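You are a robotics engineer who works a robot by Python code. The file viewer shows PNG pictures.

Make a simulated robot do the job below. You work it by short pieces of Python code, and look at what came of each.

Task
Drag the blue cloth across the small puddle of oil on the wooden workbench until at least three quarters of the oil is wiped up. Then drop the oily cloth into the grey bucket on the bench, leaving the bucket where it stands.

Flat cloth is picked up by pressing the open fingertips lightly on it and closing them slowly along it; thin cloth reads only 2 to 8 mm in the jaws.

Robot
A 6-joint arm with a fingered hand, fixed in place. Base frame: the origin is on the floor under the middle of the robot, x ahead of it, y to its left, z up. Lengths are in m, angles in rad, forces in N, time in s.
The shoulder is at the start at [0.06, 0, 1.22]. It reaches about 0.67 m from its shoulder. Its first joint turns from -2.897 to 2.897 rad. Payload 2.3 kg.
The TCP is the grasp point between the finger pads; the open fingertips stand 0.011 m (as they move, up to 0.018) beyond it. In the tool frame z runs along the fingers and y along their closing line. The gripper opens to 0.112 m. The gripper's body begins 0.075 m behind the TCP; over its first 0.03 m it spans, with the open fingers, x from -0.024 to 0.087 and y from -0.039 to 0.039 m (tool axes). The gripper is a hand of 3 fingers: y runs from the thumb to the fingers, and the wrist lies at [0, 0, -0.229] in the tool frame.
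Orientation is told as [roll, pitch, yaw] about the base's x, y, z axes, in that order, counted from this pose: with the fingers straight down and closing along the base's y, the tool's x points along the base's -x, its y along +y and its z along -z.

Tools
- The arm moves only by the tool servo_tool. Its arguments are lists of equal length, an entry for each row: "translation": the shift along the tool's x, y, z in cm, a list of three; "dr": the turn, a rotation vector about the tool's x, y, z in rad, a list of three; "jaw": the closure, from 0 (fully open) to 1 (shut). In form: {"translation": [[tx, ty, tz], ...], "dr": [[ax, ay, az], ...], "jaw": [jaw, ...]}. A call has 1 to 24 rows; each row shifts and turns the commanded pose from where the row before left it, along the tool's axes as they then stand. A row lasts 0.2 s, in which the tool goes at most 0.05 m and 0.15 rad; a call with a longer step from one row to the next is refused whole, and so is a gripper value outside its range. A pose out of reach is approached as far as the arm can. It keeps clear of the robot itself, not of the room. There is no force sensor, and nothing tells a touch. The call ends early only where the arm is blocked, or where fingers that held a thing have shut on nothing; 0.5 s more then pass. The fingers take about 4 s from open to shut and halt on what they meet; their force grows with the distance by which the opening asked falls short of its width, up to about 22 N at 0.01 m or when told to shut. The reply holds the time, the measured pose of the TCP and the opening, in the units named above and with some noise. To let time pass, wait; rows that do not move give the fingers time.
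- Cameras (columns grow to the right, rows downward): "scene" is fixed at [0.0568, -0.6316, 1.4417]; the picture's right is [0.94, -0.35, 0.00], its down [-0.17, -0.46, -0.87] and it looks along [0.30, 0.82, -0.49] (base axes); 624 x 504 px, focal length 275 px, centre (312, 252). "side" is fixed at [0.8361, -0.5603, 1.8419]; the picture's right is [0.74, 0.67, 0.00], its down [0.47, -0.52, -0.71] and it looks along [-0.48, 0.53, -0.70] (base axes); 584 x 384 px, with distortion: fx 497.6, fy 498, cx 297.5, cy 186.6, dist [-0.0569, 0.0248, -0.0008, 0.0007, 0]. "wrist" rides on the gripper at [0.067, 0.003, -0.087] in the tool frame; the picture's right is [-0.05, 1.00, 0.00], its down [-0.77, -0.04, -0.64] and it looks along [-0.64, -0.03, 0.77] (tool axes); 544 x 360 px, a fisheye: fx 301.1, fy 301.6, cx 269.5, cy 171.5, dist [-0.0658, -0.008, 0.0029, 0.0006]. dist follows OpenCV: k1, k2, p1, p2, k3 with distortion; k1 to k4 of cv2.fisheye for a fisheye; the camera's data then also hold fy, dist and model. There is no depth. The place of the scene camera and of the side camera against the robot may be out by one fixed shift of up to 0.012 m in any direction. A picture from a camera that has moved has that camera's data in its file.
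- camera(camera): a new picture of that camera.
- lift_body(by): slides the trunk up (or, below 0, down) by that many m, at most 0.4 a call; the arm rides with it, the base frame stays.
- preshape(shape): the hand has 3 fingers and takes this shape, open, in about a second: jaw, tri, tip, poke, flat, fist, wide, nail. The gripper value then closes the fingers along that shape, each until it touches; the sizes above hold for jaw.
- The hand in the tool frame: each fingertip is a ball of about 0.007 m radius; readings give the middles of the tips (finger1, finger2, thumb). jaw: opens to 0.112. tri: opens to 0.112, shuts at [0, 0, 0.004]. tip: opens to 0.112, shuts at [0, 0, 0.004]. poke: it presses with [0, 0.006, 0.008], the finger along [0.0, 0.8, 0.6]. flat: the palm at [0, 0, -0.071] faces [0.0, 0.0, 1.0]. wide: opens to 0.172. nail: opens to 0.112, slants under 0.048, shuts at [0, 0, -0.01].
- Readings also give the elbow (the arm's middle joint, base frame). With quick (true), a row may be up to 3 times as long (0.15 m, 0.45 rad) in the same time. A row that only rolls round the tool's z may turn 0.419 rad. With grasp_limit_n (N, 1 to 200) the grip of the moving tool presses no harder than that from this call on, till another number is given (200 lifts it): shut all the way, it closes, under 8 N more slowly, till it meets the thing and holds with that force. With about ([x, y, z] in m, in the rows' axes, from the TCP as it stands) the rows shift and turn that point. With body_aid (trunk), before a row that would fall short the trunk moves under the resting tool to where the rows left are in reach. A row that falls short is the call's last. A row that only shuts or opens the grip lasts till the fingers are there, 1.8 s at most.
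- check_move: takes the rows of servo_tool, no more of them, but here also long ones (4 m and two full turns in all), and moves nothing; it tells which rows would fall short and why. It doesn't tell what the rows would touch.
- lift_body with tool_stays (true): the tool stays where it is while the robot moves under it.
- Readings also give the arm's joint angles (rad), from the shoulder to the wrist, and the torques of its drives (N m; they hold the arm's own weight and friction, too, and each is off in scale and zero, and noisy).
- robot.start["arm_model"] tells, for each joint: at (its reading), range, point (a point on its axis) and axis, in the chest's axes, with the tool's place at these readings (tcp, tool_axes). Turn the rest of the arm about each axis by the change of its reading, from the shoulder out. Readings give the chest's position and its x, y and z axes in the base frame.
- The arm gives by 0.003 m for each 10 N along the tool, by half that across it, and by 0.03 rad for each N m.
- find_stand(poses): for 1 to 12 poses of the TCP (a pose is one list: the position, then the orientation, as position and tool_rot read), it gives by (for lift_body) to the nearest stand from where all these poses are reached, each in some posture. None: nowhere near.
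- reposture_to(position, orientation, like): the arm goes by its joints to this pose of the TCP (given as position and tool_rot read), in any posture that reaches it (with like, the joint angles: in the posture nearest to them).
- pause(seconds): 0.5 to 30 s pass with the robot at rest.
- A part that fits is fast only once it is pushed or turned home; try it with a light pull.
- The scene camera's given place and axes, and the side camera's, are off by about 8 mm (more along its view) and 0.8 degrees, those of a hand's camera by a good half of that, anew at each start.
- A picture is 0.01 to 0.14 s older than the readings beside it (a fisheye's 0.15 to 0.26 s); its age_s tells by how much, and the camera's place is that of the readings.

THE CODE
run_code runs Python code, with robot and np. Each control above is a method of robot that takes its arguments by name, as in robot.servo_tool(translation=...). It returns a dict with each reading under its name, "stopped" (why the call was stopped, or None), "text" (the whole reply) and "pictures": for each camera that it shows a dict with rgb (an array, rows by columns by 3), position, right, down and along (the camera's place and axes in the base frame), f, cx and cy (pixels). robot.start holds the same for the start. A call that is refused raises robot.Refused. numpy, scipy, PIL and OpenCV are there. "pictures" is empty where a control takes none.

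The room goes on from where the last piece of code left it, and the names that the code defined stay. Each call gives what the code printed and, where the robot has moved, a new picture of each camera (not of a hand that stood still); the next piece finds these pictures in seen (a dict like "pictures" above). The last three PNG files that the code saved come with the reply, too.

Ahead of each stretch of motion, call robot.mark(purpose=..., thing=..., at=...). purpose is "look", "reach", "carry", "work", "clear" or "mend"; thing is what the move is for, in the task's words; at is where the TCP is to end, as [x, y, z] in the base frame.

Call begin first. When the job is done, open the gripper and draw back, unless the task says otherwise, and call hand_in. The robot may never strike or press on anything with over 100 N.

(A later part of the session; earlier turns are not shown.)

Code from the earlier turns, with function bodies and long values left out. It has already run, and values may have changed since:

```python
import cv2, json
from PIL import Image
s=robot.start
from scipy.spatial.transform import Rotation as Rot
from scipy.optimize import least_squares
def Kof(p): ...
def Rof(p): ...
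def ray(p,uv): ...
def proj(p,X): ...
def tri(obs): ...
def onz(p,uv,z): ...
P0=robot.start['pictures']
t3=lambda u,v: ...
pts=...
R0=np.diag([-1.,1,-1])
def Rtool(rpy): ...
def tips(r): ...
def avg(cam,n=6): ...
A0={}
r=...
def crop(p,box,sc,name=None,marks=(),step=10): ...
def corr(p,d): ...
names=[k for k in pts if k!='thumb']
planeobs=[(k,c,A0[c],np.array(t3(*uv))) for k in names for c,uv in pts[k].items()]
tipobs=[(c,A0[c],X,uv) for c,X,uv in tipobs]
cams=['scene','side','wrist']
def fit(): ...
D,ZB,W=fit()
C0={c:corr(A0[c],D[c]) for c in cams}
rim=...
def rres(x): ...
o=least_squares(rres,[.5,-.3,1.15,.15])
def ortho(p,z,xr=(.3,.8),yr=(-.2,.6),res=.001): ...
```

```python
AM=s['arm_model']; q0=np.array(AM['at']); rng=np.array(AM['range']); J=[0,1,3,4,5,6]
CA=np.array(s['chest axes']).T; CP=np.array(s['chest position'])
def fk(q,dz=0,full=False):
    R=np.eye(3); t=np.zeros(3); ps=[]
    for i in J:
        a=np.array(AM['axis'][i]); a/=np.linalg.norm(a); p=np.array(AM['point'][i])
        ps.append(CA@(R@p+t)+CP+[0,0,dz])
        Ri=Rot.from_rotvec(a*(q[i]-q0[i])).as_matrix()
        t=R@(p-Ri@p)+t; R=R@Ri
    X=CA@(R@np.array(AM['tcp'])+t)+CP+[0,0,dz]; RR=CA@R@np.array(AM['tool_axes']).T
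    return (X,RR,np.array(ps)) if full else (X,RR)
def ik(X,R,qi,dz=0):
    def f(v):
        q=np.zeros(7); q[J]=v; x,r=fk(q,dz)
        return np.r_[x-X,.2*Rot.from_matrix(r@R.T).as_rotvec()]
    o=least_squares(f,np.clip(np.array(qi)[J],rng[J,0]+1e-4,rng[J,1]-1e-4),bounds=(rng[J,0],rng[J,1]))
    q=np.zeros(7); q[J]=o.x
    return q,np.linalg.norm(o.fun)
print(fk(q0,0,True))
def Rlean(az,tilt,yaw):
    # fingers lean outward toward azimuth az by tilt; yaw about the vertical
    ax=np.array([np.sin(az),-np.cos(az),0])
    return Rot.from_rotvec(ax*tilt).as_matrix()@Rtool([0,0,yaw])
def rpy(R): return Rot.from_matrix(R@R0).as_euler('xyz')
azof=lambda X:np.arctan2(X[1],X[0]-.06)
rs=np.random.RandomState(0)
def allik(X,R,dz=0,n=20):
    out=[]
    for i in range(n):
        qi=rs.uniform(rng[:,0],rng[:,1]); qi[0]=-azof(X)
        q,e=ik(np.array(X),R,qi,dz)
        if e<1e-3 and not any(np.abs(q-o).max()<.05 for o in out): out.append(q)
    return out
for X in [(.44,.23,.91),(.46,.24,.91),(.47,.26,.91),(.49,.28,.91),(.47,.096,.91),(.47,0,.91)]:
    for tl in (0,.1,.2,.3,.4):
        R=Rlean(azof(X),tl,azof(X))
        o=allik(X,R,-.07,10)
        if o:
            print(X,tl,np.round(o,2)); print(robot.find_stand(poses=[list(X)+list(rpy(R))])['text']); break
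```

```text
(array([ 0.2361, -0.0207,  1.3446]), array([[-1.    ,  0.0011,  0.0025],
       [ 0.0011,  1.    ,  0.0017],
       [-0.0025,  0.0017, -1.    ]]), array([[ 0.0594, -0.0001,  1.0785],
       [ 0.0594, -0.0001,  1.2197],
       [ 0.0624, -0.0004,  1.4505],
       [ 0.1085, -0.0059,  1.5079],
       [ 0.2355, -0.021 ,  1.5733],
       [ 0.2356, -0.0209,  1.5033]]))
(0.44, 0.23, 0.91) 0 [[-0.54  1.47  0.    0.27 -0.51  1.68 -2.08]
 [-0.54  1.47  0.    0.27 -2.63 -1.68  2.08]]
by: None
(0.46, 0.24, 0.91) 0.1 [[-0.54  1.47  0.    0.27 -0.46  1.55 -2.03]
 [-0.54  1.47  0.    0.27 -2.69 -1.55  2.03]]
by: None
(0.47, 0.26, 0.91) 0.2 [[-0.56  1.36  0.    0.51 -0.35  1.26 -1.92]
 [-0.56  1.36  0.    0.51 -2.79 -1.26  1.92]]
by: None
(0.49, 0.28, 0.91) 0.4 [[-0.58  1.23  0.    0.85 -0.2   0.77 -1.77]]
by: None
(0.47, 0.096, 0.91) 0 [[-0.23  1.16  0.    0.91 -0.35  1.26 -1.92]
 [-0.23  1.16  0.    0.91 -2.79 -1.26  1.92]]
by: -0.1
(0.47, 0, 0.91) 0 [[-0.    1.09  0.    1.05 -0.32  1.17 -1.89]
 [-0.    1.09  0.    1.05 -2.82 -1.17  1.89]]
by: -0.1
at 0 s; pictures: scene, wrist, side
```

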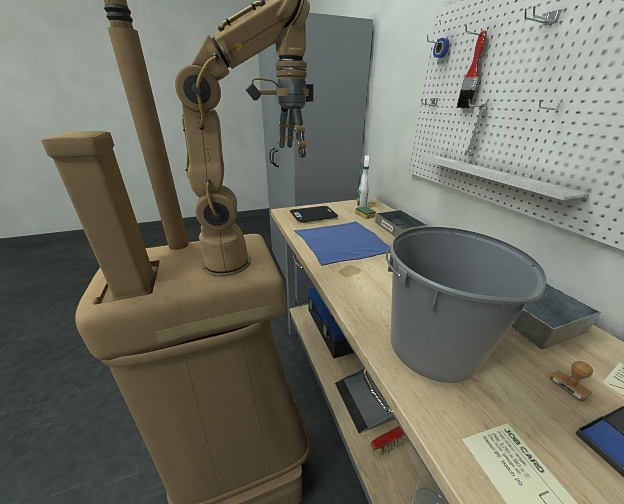

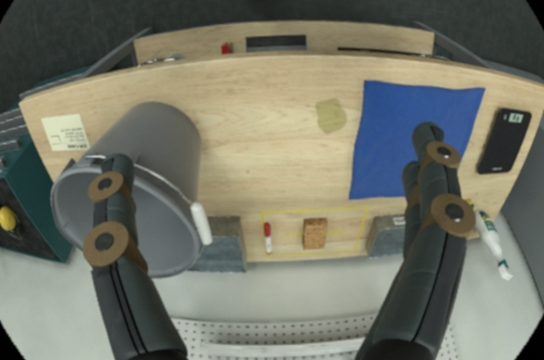

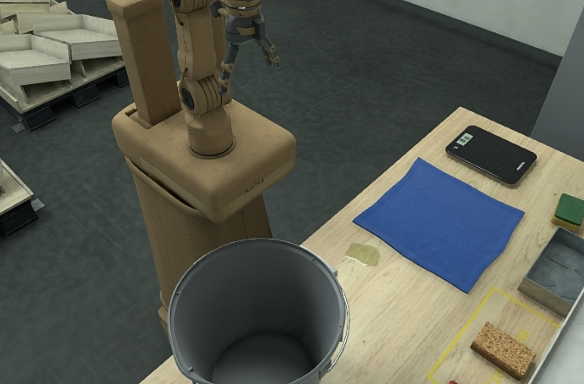

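```python
from scipy.spatial.transform import Slerp
from math import comb
cmd=[np.array(s['position']),Rtool(s['tool_rot']),0.0]
def ease(n):
    t=np.arange(1,n+1)/n; return t*t*(3-2*t)
def bez(P,u):
    P=np.array(P,float); n=len(P)-1
    return np.array([sum(comb(n,k)*x**k*(1-x)**(n-k)*P[k] for k in range(n+1)) for x in u])
def slerp(Ra,Rb,u): return Slerp([0,1],Rot.from_matrix([Ra,Rb]))(np.clip(u,0,1)).as_matrix()
def rows(Ps,Rs,js,c=None):
    p,R,_=c or cmd; T=[];Dr=[]
    for P,Q in zip(Ps,Rs):
        T.append((100*R.T@(P-p)).tolist()); Dr.append(Rot.from_matrix(R.T@Q).as_rotvec().tolist()); p,R=P,Q
    return dict(translation=T,dr=Dr,jaw=[float(j) for j in js])
log=[]
def go(Ps,Rs,js,**kw):
    global cmd,last
    r=robot.servo_tool(**rows(Ps,Rs,js),**kw); cmd=[np.array(Ps[-1]),Rs[-1],js[-1]]; last=r; log.append(r)
    print('cmd',cmd[0],'pos',r['position'],'rot',r['tool_rot'],'open',r['opening'],'stop',r['stopped'],'\n  tq',r['joint torques'],'tipz',tips(r)[:,2],'ft',r['fingertips'])
    return r
def sim(Ps,Rs,q,dz=0,pr=True):
    for P,R in zip(Ps,Rs):
        q,e=ik(P,R,q,dz)
        if pr: print(P,np.round(q,2),round(e,4))
    return q
G=np.array([.455,.24,.911]); RG=Rlean(0,.2,0)
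u=ease(20); Pa=bez([cmd[0],[.40,.17,1.25],[.455,.24,1.10],[.455,.24,.965]],u); Ra=slerp(cmd[1],RG,u*1.2)
rw=rows(list(Pa)+[G],list(Ra)+[RG],list(.1*u)+[.1]); print(np.linalg.norm(rw['translation'],axis=1))
q=sim(list(Pa)+[G],list(Ra)+[RG],q0)
print(robot.check_move(**rw)['text'])
E=np.array([.468,-.01,.911]); L=np.array([.50,0,1.50]); B=np.array([.50,-.275,1.51])
RL=Rlean(0,1.25,0); RB=Rlean(azof(B),1.42,azof(B))
u=np.linspace(0,1,8)[1:]
PP=[np.array([.468,.13,.911]),E]+list(bez([E,L],u))+list(bez([L,B],u)); RR=[RG,RG]+list(slerp(RG,RL,u**2))+list(slerp(RL,RB,u))
sim(PP,RR,q)
print(robot.check_move(**rows([Pa[9],G]+PP,[Ra[9],RG]+RR,[0]*18))['text'])
```

```text
[0.5831 1.6462 2.5308 3.22   3.7131 4.0229 4.172  4.1884 4.1019 3.9402
 3.7259 3.4749 3.1959 2.8911 2.5582 2.1925 1.7884 1.3404 0.8437 0.2939
 5.4   ]
[ 0.2384 -0.0152  1.3442] [ 0.09 -0.11  0.    1.21 -1.21  2.77 -2.86] 0.0
[ 0.2484 -0.0037  1.3381] [ 0.02 -0.1   0.    1.23 -1.11  2.66 -2.7 ] 0.0
[0.2637 0.0139 1.3282] [-0.07 -0.06  0.    1.25 -1.    2.52 -2.5 ] 0.0
[0.2828 0.0359 1.3146] [-0.16 -0.01  0.    1.26 -0.89  2.37 -2.29] 0.0
[0.3044 0.0609 1.2975] [-0.25  0.07  0.    1.26 -0.8   2.22 -2.11] 0.0
[0.327  0.0872 1.2771] [-0.33  0.16  0.    1.24 -0.72  2.08 -1.95] 0.0
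[0.3494 0.1134 1.2537] [-0.39  0.27  0.    1.21 -0.66  1.95 -1.81] 0.0
[0.3707 0.1384 1.2276] [-0.44  0.38  0.    1.17 -0.61  1.83 -1.7 ] 0.0
[0.39   0.1613 1.1996] [-0.48  0.49  0.    1.13 -0.57  1.72 -1.61] 0.0
[0.4069 0.1813 1.1702] [-0.52  0.6   0.    1.08 -0.54  1.61 -1.53] 0.0
[0.4209 0.1982 1.1401] [-0.54  0.71  0.    1.04 -0.52  1.52 -1.45] 0.0
[0.4321 0.2118 1.1101] [-0.56  0.81  0.    1.   -0.5   1.42 -1.39] 0.0
[0.4407 0.2222 1.0811] [-0.58  0.89  0.    0.97 -0.48  1.33 -1.33] 0.0
[0.4467 0.2297 1.0539] [-0.59  0.97  0.    0.96 -0.46  1.25 -1.28] 0.0
[0.4508 0.2347 1.0291] [-0.6   1.04  0.    0.94 -0.45  1.17 -1.23] 0.0
[0.4532 0.2377 1.0075] [-0.6   1.11  0.    0.91 -0.44  1.13 -1.21] 0.0
[0.4544 0.2392 0.9898] [-0.6   1.16  0.    0.88 -0.44  1.1  -1.19] 0.0
[0.4549 0.2398 0.9764] [-0.6   1.2   0.    0.86 -0.43  1.07 -1.18] 0.0
[0.455  0.24   0.9679] [-0.6   1.23  0.    0.85 -0.43  1.05 -1.17] 0.0
[0.455 0.24  0.965] [-0.6   1.23  0.    0.85 -0.43  1.05 -1.17] 0.0
[0.455 0.24  0.911] [-0.6   1.42  0.    0.72 -0.41  0.98 -1.14] 0.0
every row is in reach
fingertips at the last pose, as now bent (base frame): [[0.447, 0.302, 0.903], [0.467, 0.302, 0.907], [0.457, 0.177, 0.906]]
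[0.468 0.13  0.911] [-0.34  1.2   0.    1.22 -0.29  0.62 -1.28] 0.0
[ 0.468 -0.01   0.911] [ 0.03  1.12  0.    1.42 -0.1   0.46 -1.73] 0.0
[ 0.4726 -0.0086  0.9951] [ 0.02  0.86  0.    1.5  -0.16  0.65 -1.77] 0.0
[ 0.4771 -0.0071  1.0793] [ 0.02  0.63  0.    1.51 -0.21  0.84 -1.81] 0.0
[ 0.4817 -0.0057  1.1634] [ 0.02  0.44  0.    1.45 -0.26  1.   -1.86] 0.0
[ 0.4863 -0.0043  1.2476] [ 0.01  0.3   0.    1.35 -0.29  1.11 -1.89] 0.0
[ 0.4909 -0.0029  1.3317] [ 0.01  0.2   0.    1.21 -0.31  1.17 -1.9 ] 0.0
[ 0.4954 -0.0014  1.4159] [ 0.01  0.13  0.    1.08 -0.3   1.12 -1.88] 0.0
[0.5 0.  1.5] [-0.    0.1   0.    0.97 -0.26  0.96 -1.82] 0.0
[ 0.5    -0.0393  1.5014] [ 0.1   0.09  0.    1.01 -0.22  0.9  -1.83] 0.0
[ 0.5    -0.0786  1.5029] [ 0.19  0.09  0.    1.03 -0.18  0.85 -1.84] 0.0
[ 0.5    -0.1179  1.5043] [ 0.28  0.11  0.    1.02 -0.15  0.8  -1.84] 0.0
[ 0.5    -0.1571  1.5057] [ 0.36  0.16  0.    0.98 -0.13  0.76 -1.84] 0.0
[ 0.5    -0.1964  1.5071] [ 0.43  0.22  0.    0.92 -0.13  0.74 -1.82] 0.0
[ 0.5    -0.2357  1.5086] [ 0.5   0.31  0.    0.81 -0.16  0.73 -1.8 ] 0.0
[ 0.5   -0.275  1.51 ] [ 0.56  0.44  0.    0.62 -0.2   0.77 -1.77] 0.0
every row is in reach
fingertips at the last pose, as now bent (base frame): [[0.538, -0.226, 1.498], [0.541, -0.227, 1.518], [0.472, -0.332, 1.508]]
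at 0 s; pictures: scene, wrist, side
```

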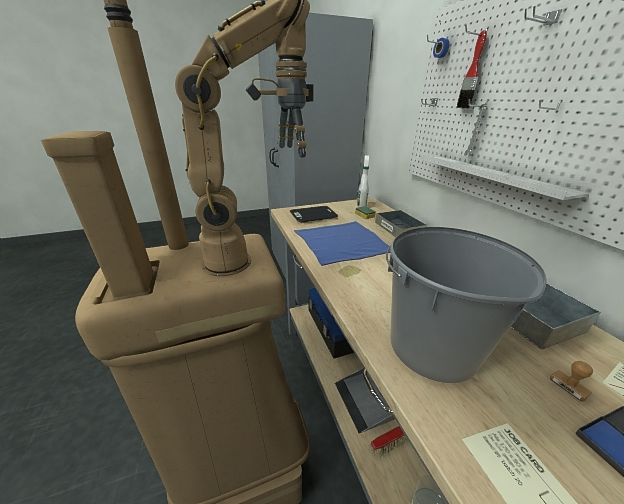

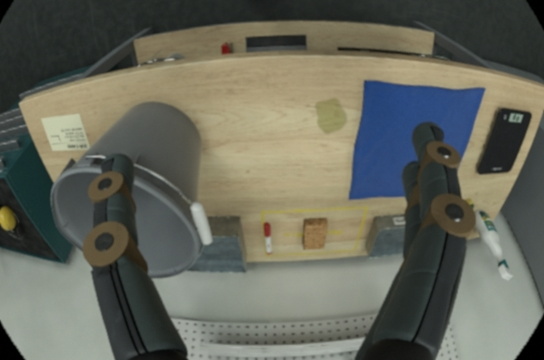

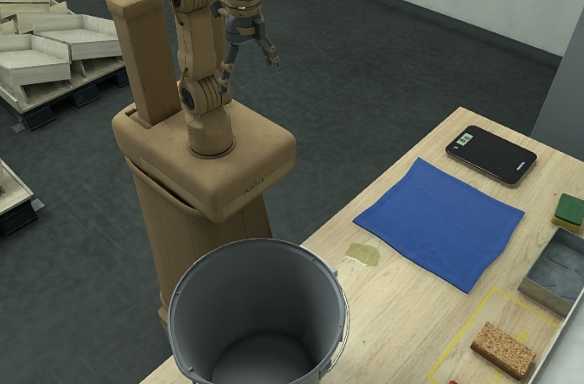

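```python
G=np.array([.453,.238,.911]); RG=Rlean(0,.17,0)
u=ease(19); Pa=bez([cmd[0],[.39,.16,1.25],[G[0],G[1],1.08],[G[0],G[1],.95]],u); Ra=slerp(cmd[1],RG,u*1.2)
ck=robot.check_move(**rows(list(Pa)+[G-[0,0,.004]],list(Ra)+[RG],list(.1*u)+[.1]))['text']; print(ck)
if ck.startswith('every'):
    robot.mark(purpose='reach',thing='blue cloth',at=[G[0],G[1],.913])
    r=go(Pa,Ra,.1*u); print(r['text'])
```

```text
every row is in reach
fingertips at the last pose, as now bent (base frame): [[0.445, 0.299, 0.899], [0.465, 0.299, 0.903], [0.455, 0.174, 0.902]]
cmd [0.453 0.238 0.95 ] pos [0.4541, 0.2385, 0.9483] rot [0.002, -0.167, 0.005] open 0.1006 stop None 
  tq [0.46, -7.78, 0.11, -3.02, -0.01, 0.06, 0.01] tipz [0.943  0.9466 0.9443] ft [[0.0103, 0.0568, 0.0038], [-0.0105, 0.0563, 0.0036], [0.0, -0.0586, 0.0039]]
time: 4.2
position: [0.4541, 0.2385, 0.9483]
tool_rot: [0.002, -0.167, 0.005]
opening: 0.1006
shape: jaw
fingertips: [[0.0103, 0.0568, 0.0038], [-0.0105, 0.0563, 0.0036], [0.0, -0.0586, 0.0039]]
joint angles: [-0.586, 1.3, 0.0, 0.784, -0.403, 1.075, -1.216]
joint torques: [0.46, -7.78, 0.11, -3.02, -0.01, 0.06, 0.01]
elbow: [0.2519, 0.1272, 1.2497]
joints allow a turn about the tool's z of: [4.189, -1.745]
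trunk travel left (down, up): [-0.575, 0.015]
chest position: [-0.0, 0.0018, 1.2196]
chest axes: [[1.0, 0.0, 0.0001], [0.0, 1.0, -0.002], [-0.0001, 0.002, 1.0]]
at 4 s; pictures: scene, wrist, side
```

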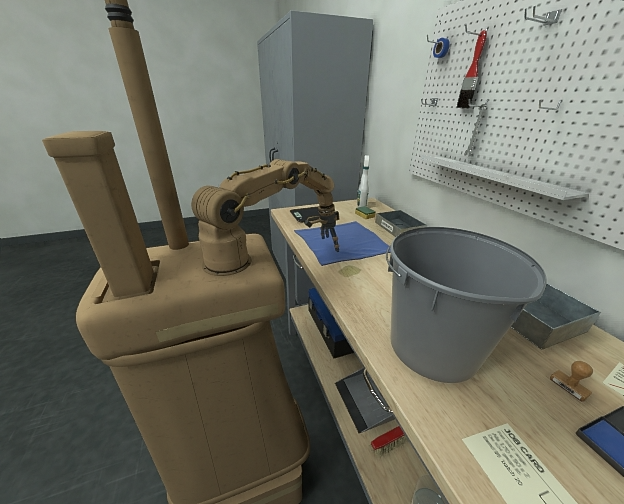

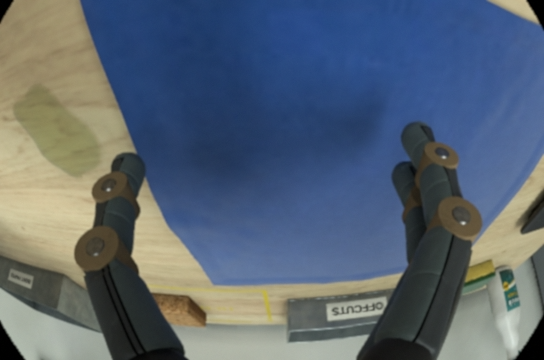

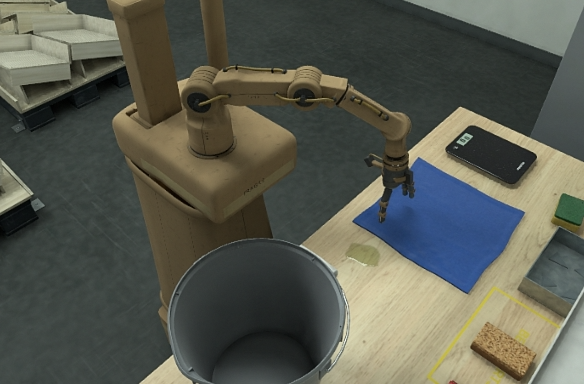

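```python
A1={c:avg(c,3)[0] for c in cams}; C1={c:corr(A1[c],D[c]) for c in cams}; r1=last
print({k:v for k,v in A1['wrist'].items() if k!='rgb'})
def oilmask(im):
    f=cv2.GaussianBlur(im.astype(np.float32),(0,0),1); return f[...,2]/(f[...,1]+1)
def feat(im):
    f=cv2.GaussianBlur(im.astype(np.float32),(0,0),1.5)[30:,50:]; a=np.log((f[...,2]+1)/(f[...,1]+1)); 
    g=np.stack(np.gradient(a)); return g/np.linalg.norm(g)
for z in np.arange(.89,.912,.002):
    a=ortho(C0['wrist'],z,(.38,.56),(.03,.19)); b=ortho(C1['wrist'],z,(.38,.56),(.03,.19))
    a2=ortho(C0['wrist'],z,(.40,.52),(.14,.25)); b2=ortho(C1['wrist'],z,(.40,.52),(.14,.25))
    print(round(z,3),(feat(a)*feat(b)).sum(),(feat(a2)*feat(b2)).sum())
Image.fromarray(np.vstack([ortho(p,ZB) for p in (C0['wrist'],C1['wrist'],C0['side'])])).save('a.png')
crop(C1['side'],(345,140,445,280),8,'b.png',proj(C1['side'],tips(last)))
crop(C1['scene'],(290,190,390,290),8,'c.png',proj(C1['scene'],tips(last)))
```

```text
{'position': array([0.3739, 0.2431, 1.0227]), 'right': array([0.0411, 0.9992, 0.0103]), 'down': array([ 0.6537, -0.0346,  0.756 ]), 'along': array([ 0.7557, -0.0243, -0.6545]), 'f': 301.1, 'cx': 269.5, 'cy': 171.5, 'fy': 301.6, 'dist': array([-0.0658, -0.008 ,  0.0029,  0.0006]), 'model': 'fisheye', 'age_s': 0.244}
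0.89 0.122668885 -0.006724441
0.892 0.14240661 0.006691663
0.894 0.19174677 0.041093513
0.896 0.25364357 0.115914255
0.898 0.2967415 0.25517592
0.9 0.27895567 0.4878263
0.902 0.21591103 0.77442336
0.904 0.14861703 0.9310417
0.906 0.094690084 0.7866003
0.908 0.0733459 0.4531002
0.91 0.07598043 0.18361032
0.912 0.08735656 0.061521355
at 4 s; pictures: a.png, b.png, c.png
```

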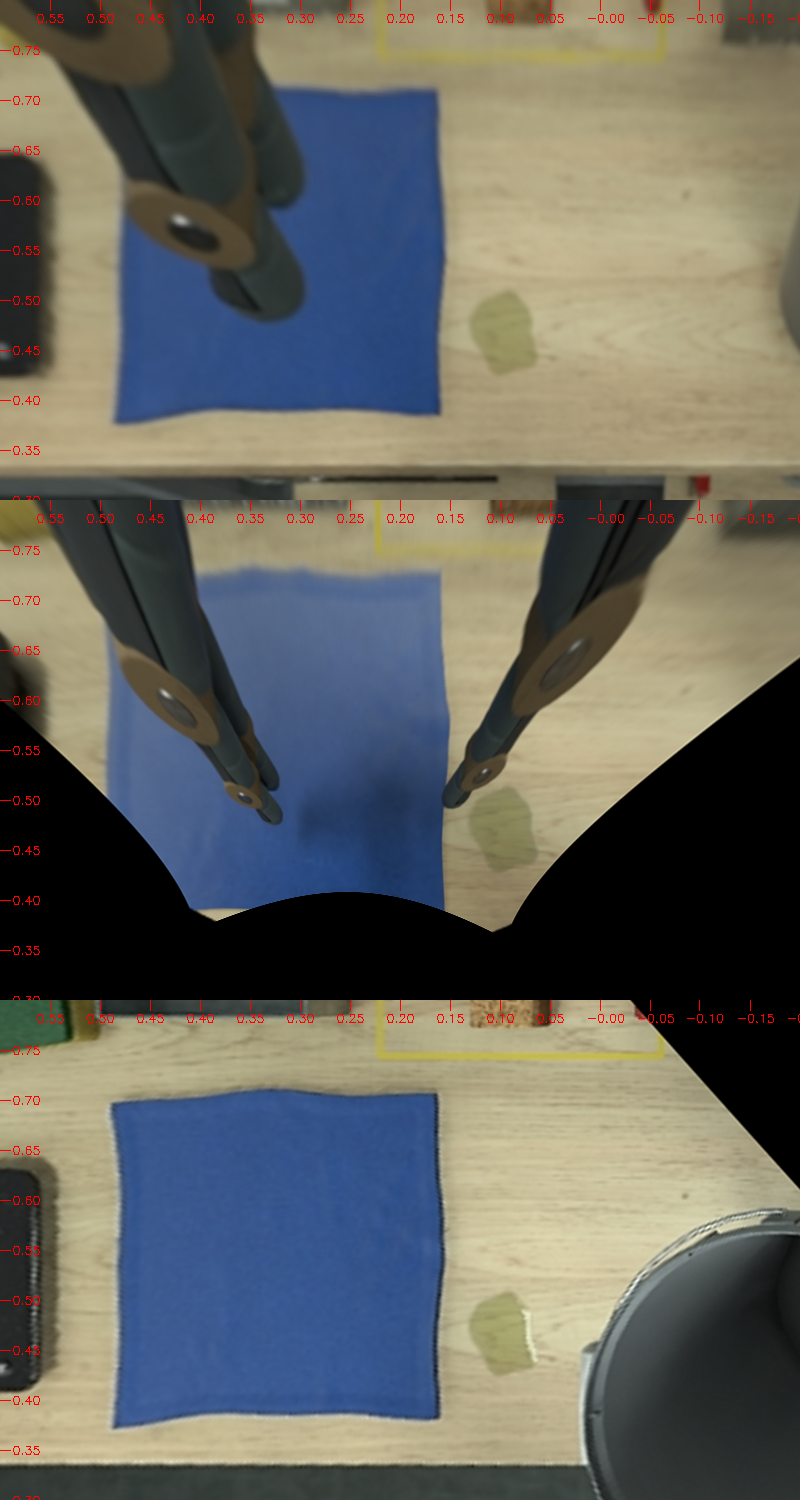

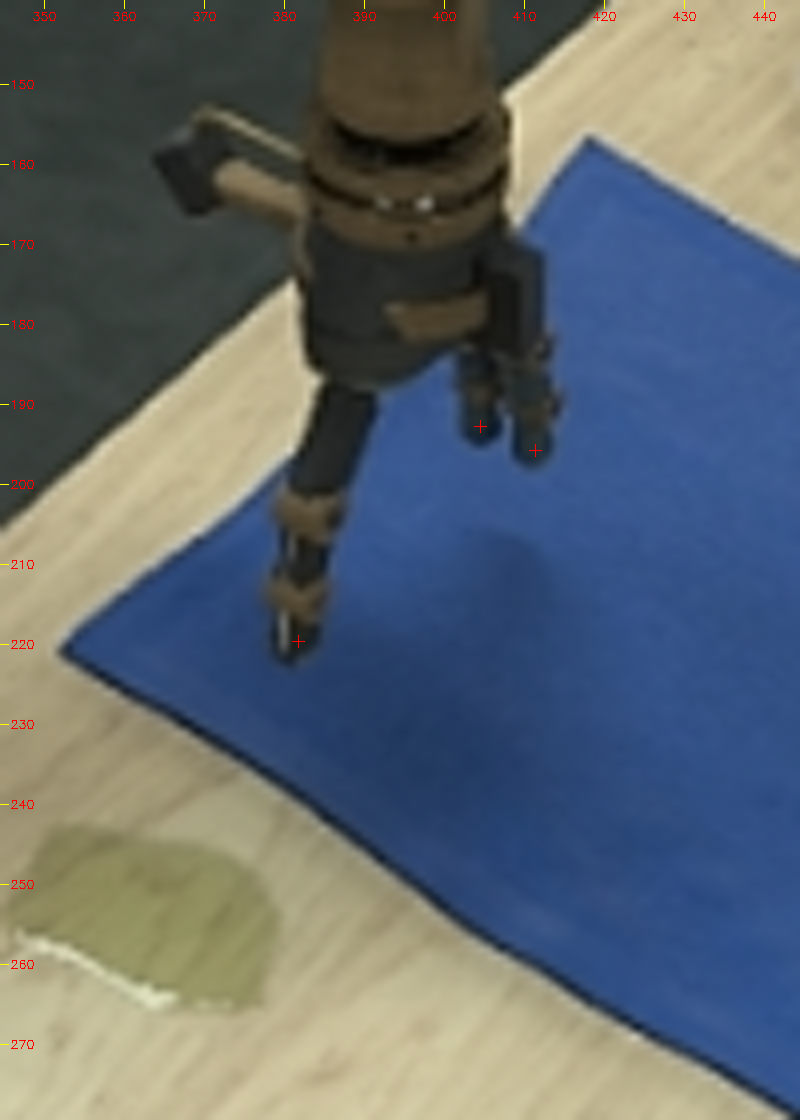

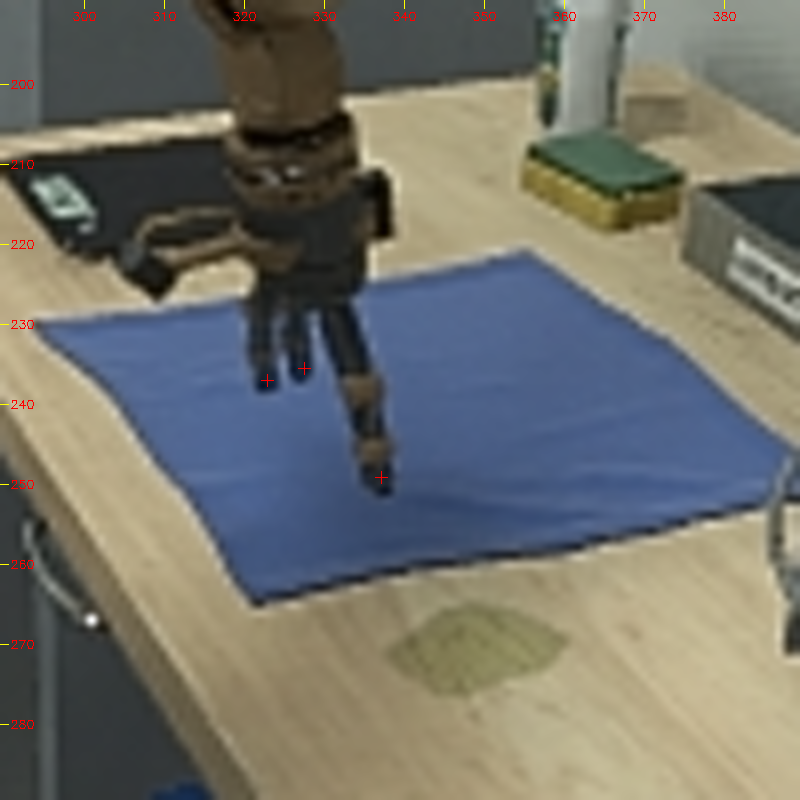

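```python
u=ease(5); r=go(bez([cmd[0],[G[0],G[1],.9138]],u),[RG]*5,[.1]*5)
```

```text
cmd [0.453  0.238  0.9138] pos [0.4539, 0.2399, 0.9132] rot [0.004, -0.169, 0.005] open 0.1009 stop None 
  tq [-0.36, -5.2, 0.17, -0.46, 0.27, 0.25, -0.04] tipz [0.9084 0.9116 0.9091] ft [[0.0104, 0.058, 0.0033], [-0.0105, 0.0563, 0.0036], [0.0, -0.0586, 0.0039]]
at 6 s; pictures: scene, wrist, side
```

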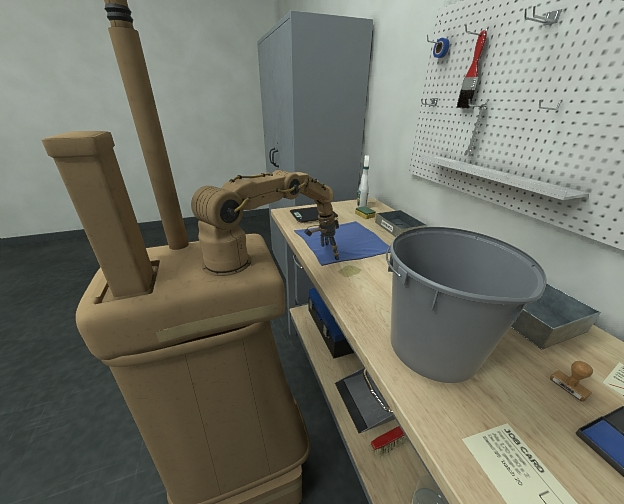

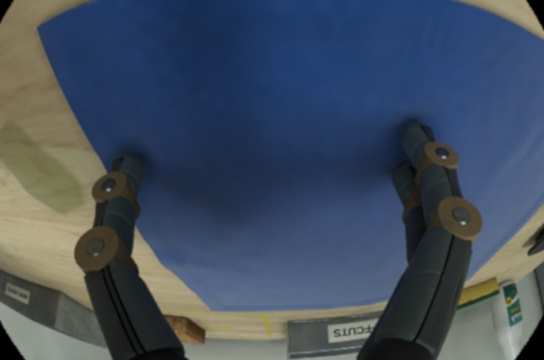

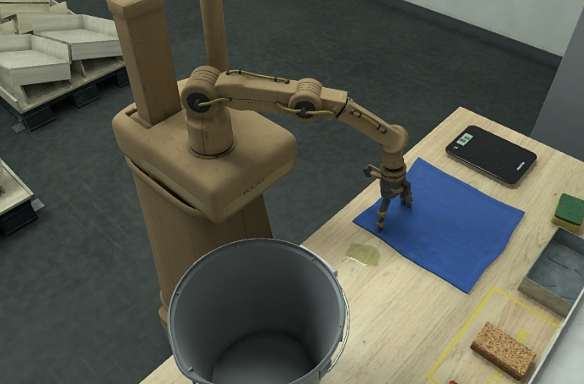

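```python
RG2=Rot.from_rotvec([.010,0,0]).as_matrix()@RG
G=np.array([.453,.238,.9125])
js=[.1]+list(np.linspace(.1,.55,10)[1:])
r=go([G]*len(js),[RG2]*len(js),js)
```

```text
cmd [0.453  0.238  0.9125] pos [0.4536, 0.2397, 0.9133] rot [0.015, -0.176, 0.002] open 0.0547 stop None 
  tq [-0.03, -3.89, 0.1, -0.35, 0.11, 0.17, -0.05] tipz [0.9079 0.912  0.9094] ft [[0.0097, 0.0337, 0.0043], [-0.0094, 0.0313, 0.0035], [0.0, -0.0367, 0.0034]]
at 10 s; pictures: scene, wrist, side
```

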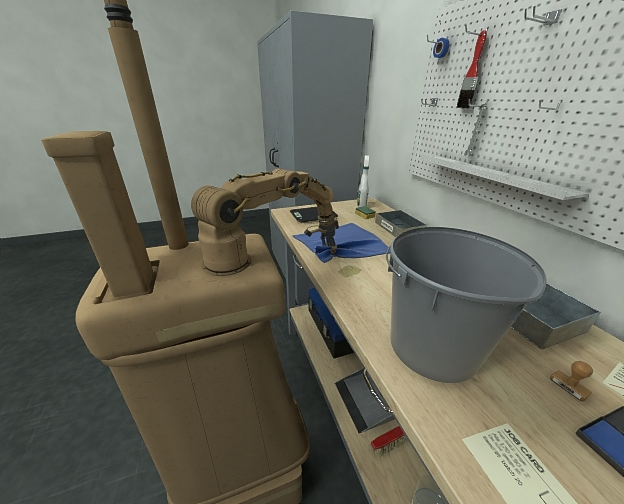

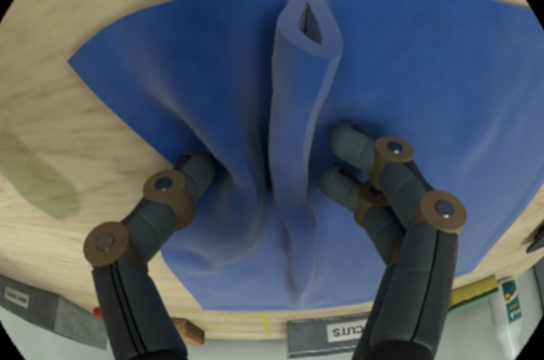

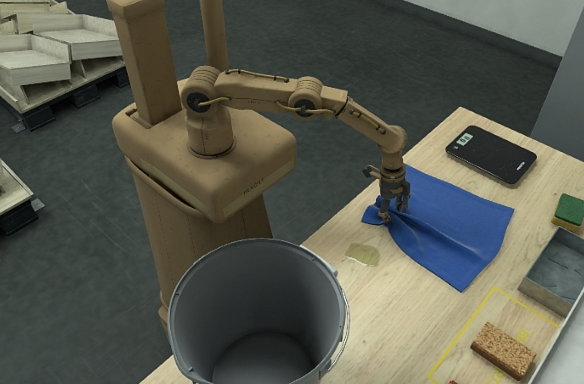

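```python
js=list(np.linspace(.55,1,8)[1:])
r=go(bez([G,G+[0,0,.0008]],ease(len(js))),[RG2]*len(js),js)
```

```text
cmd [0.453  0.238  0.9133] pos [0.4547, 0.2382, 0.9143] rot [0.014, -0.174, 0.0] open 0.0169 stop None 
  tq [0.5, -5.8, 0.1, -1.26, -0.21, 0.1, -0.03] tipz [0.9103 0.9136 0.9146] ft [[0.01, 0.0108, 0.0025], [-0.0097, 0.0097, 0.0026], [-0.0001, -0.0094, -0.0004]]
at 13 s; pictures: scene, wrist, side
```

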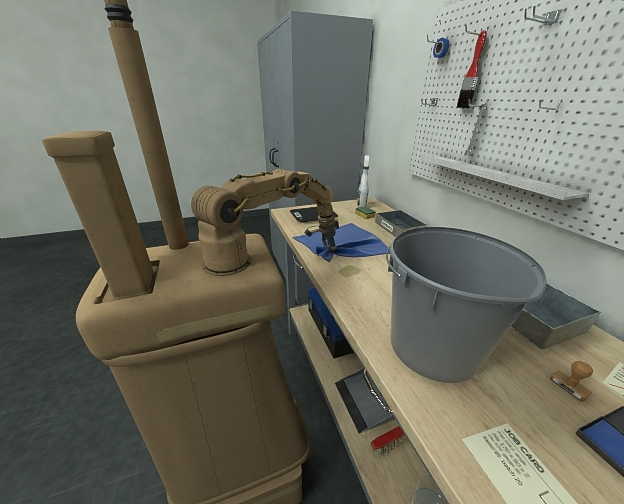

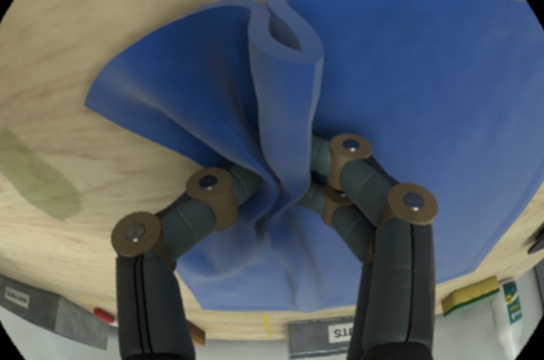

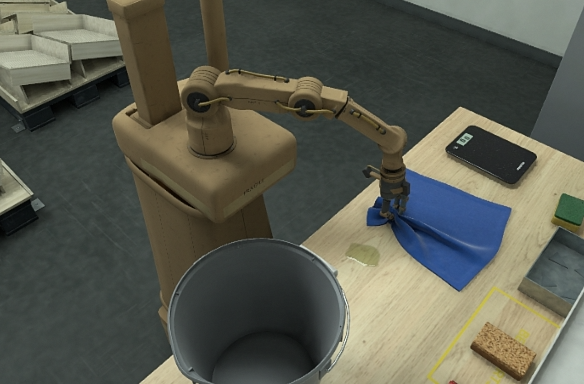

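```python
E=np.array([.468,-.015,.9135])
u=ease(22); Pd=bez([cmd[0],[.468,.17,.9135],[.468,.07,.9135],E],u)
robot.mark(purpose='work',thing='puddle of oil',at=E.tolist())
r=go(Pd,[RG2]*22,[1]*22)
A2={c:avg(c,2)[0] for c in cams}; C2={c:corr(A2[c],D[c]) for c in cams}
crop(C2['side'],(260,140,520,340),5,'b.png',step=20)
crop(C2['scene'],(280,190,440,330),7,'c.png',step=20)
```

```text
cmd [ 0.468  -0.015   0.9135] pos [0.4685, -0.0134, 0.9132] rot [0.015, -0.174, 0.0] open 0.0131 stop None 
  tq [1.06, -5.09, 0.17, -1.08, -0.41, -0.11, 0.01] tipz [0.9089 0.9117 0.9122] ft [[0.0095, 0.0116, 0.0029], [-0.0109, 0.0103, 0.0036], [-0.0003, -0.0079, 0.001]]
at 18 s; pictures: scene, wrist, side, b.png, c.png
```

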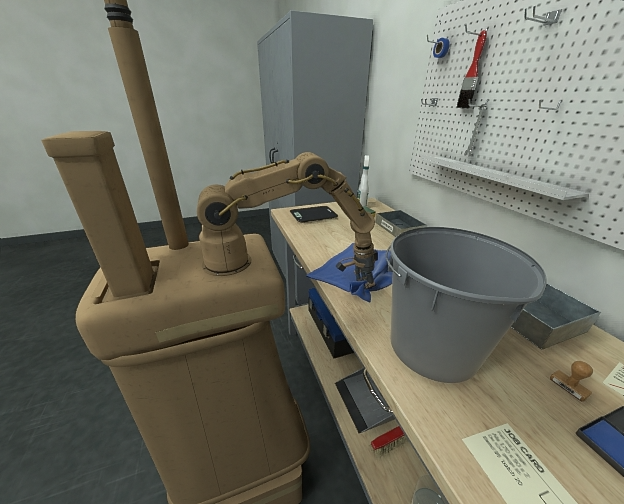

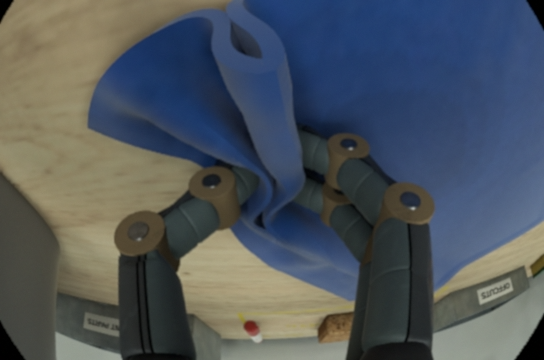

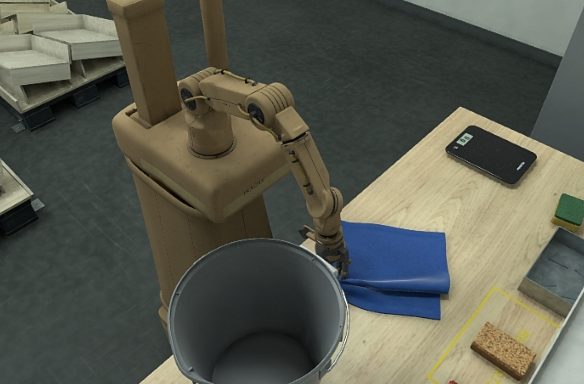

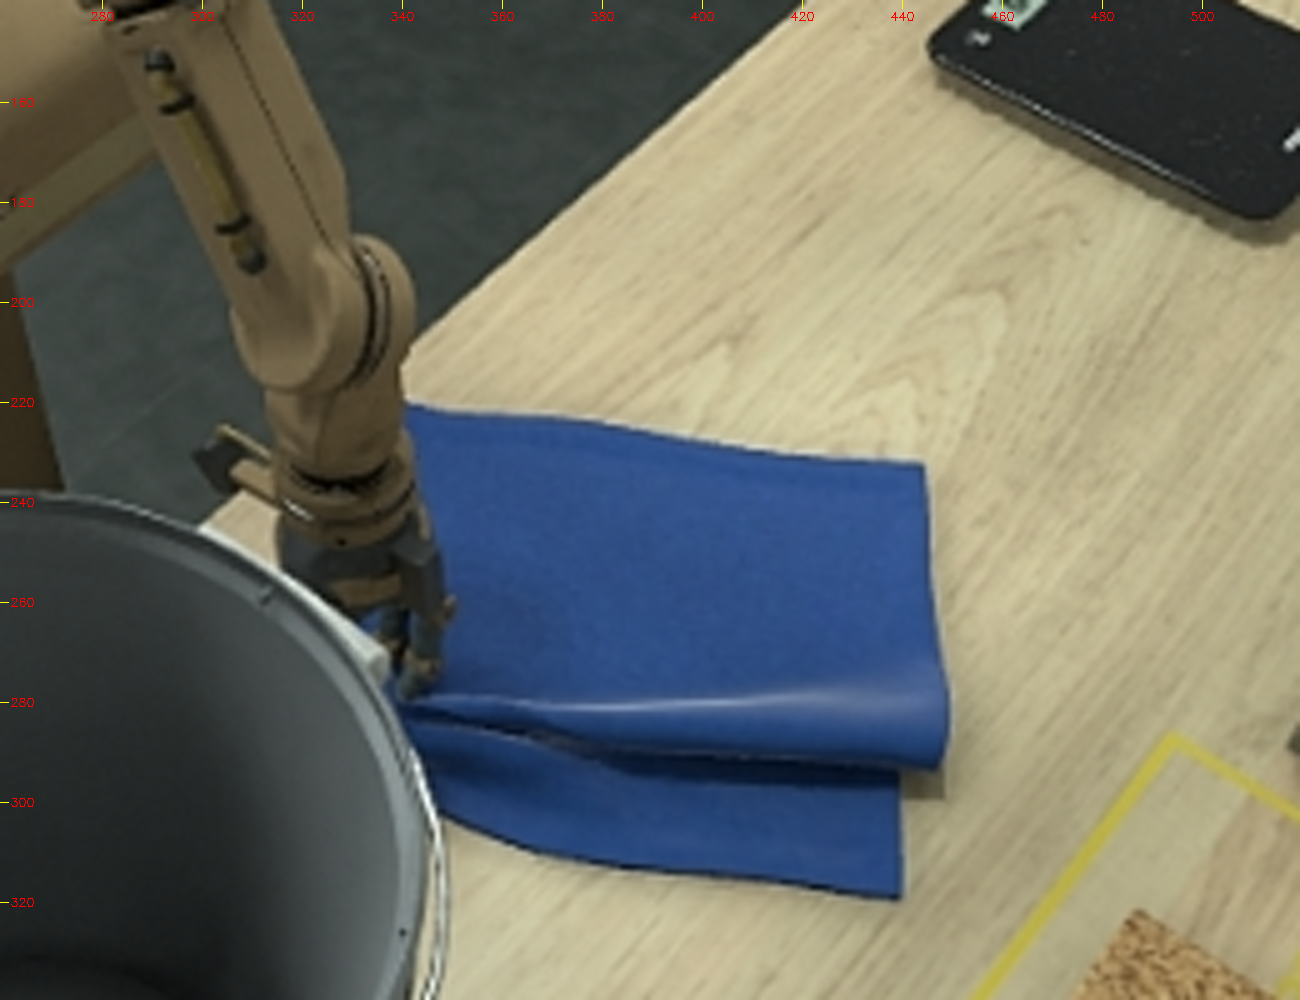

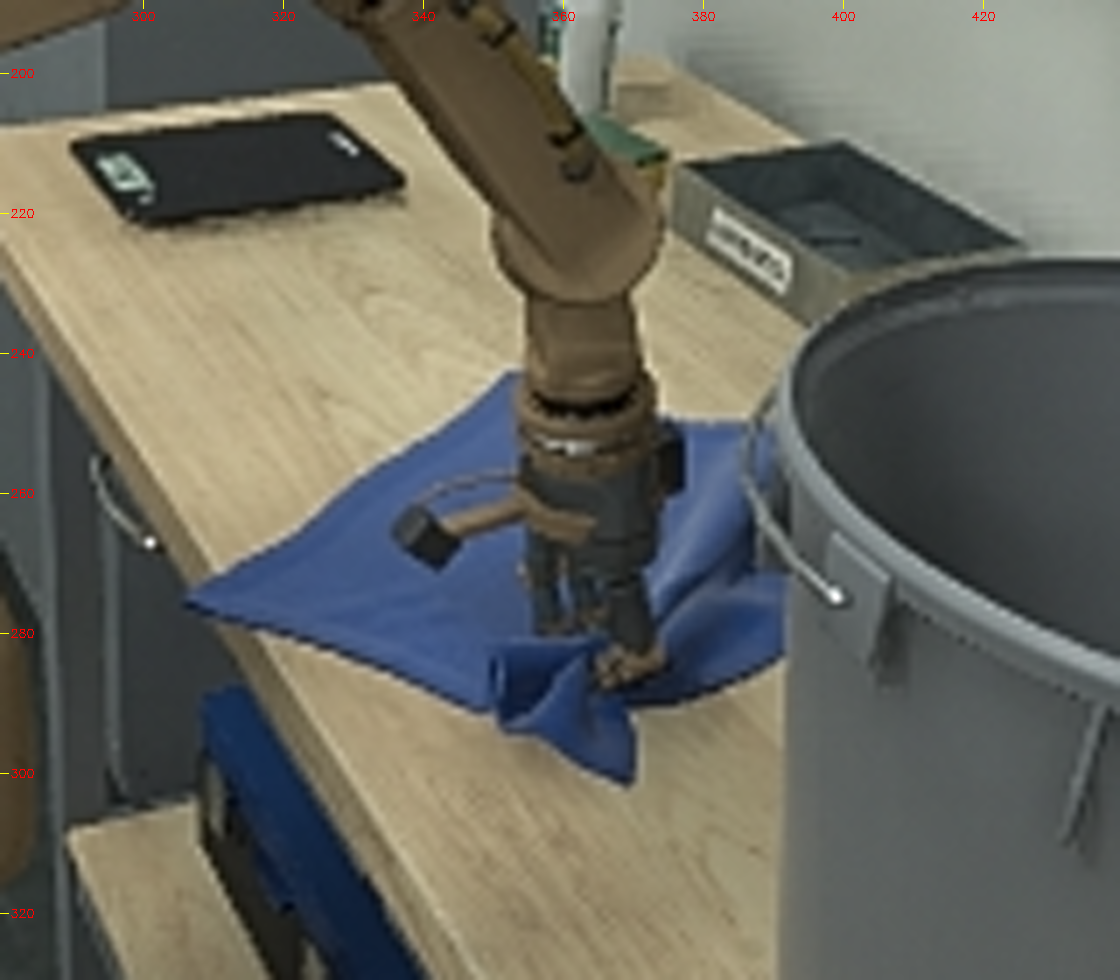

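```python
M=np.array([.425,-.02,1.22]); RM=Rlean(0,.5,0)
u=ease(14); Pl=bez([cmd[0],[.462,-.025,1.0],[.42,-.025,1.10],M],u); Rl=slerp(cmd[1],RM,u**1.5)
ck=robot.check_move(**rows(Pl,Rl,[1]*14))['text']; print(ck)
if ck.startswith('every'):
    robot.mark(purpose='carry',thing='blue cloth',at=M.tolist())
    r=go(Pl,Rl,[1]*14)
    A3={c:avg(c,2)[0] for c in cams}; C3={c:corr(A3[c],D[c]) for c in cams}
    crop(C3['side'],(260,100,520,340),5,'b.png',[proj(C3['side'],[.466,.096,ZB])],step=20)
    crop(C3['scene'],(280,150,440,330),7,'c.png',[proj(C3['scene'],[.466,.096,ZB])],step=20)
```

```text
every row is in reach
fingertips at the last pose, as now bent (base frame): [[0.419, -0.01, 1.211], [0.437, -0.011, 1.221], [0.427, -0.029, 1.218]]
cmd [ 0.425 -0.02   1.22 ] pos [0.4268, -0.0212, 1.2193] rot [-0.003, -0.501, 0.0] open 0.0122 stop None 
  tq [0.16, -3.7, 0.18, -3.39, -0.04, -0.24, -0.02] tipz [1.2117 1.2214 1.2186] ft [[0.01, 0.0098, 0.0032], [-0.0109, 0.0103, 0.0036], [-0.0003, -0.0079, 0.001]]
at 25 s; pictures: scene, wrist, side, b.png, c.png
```

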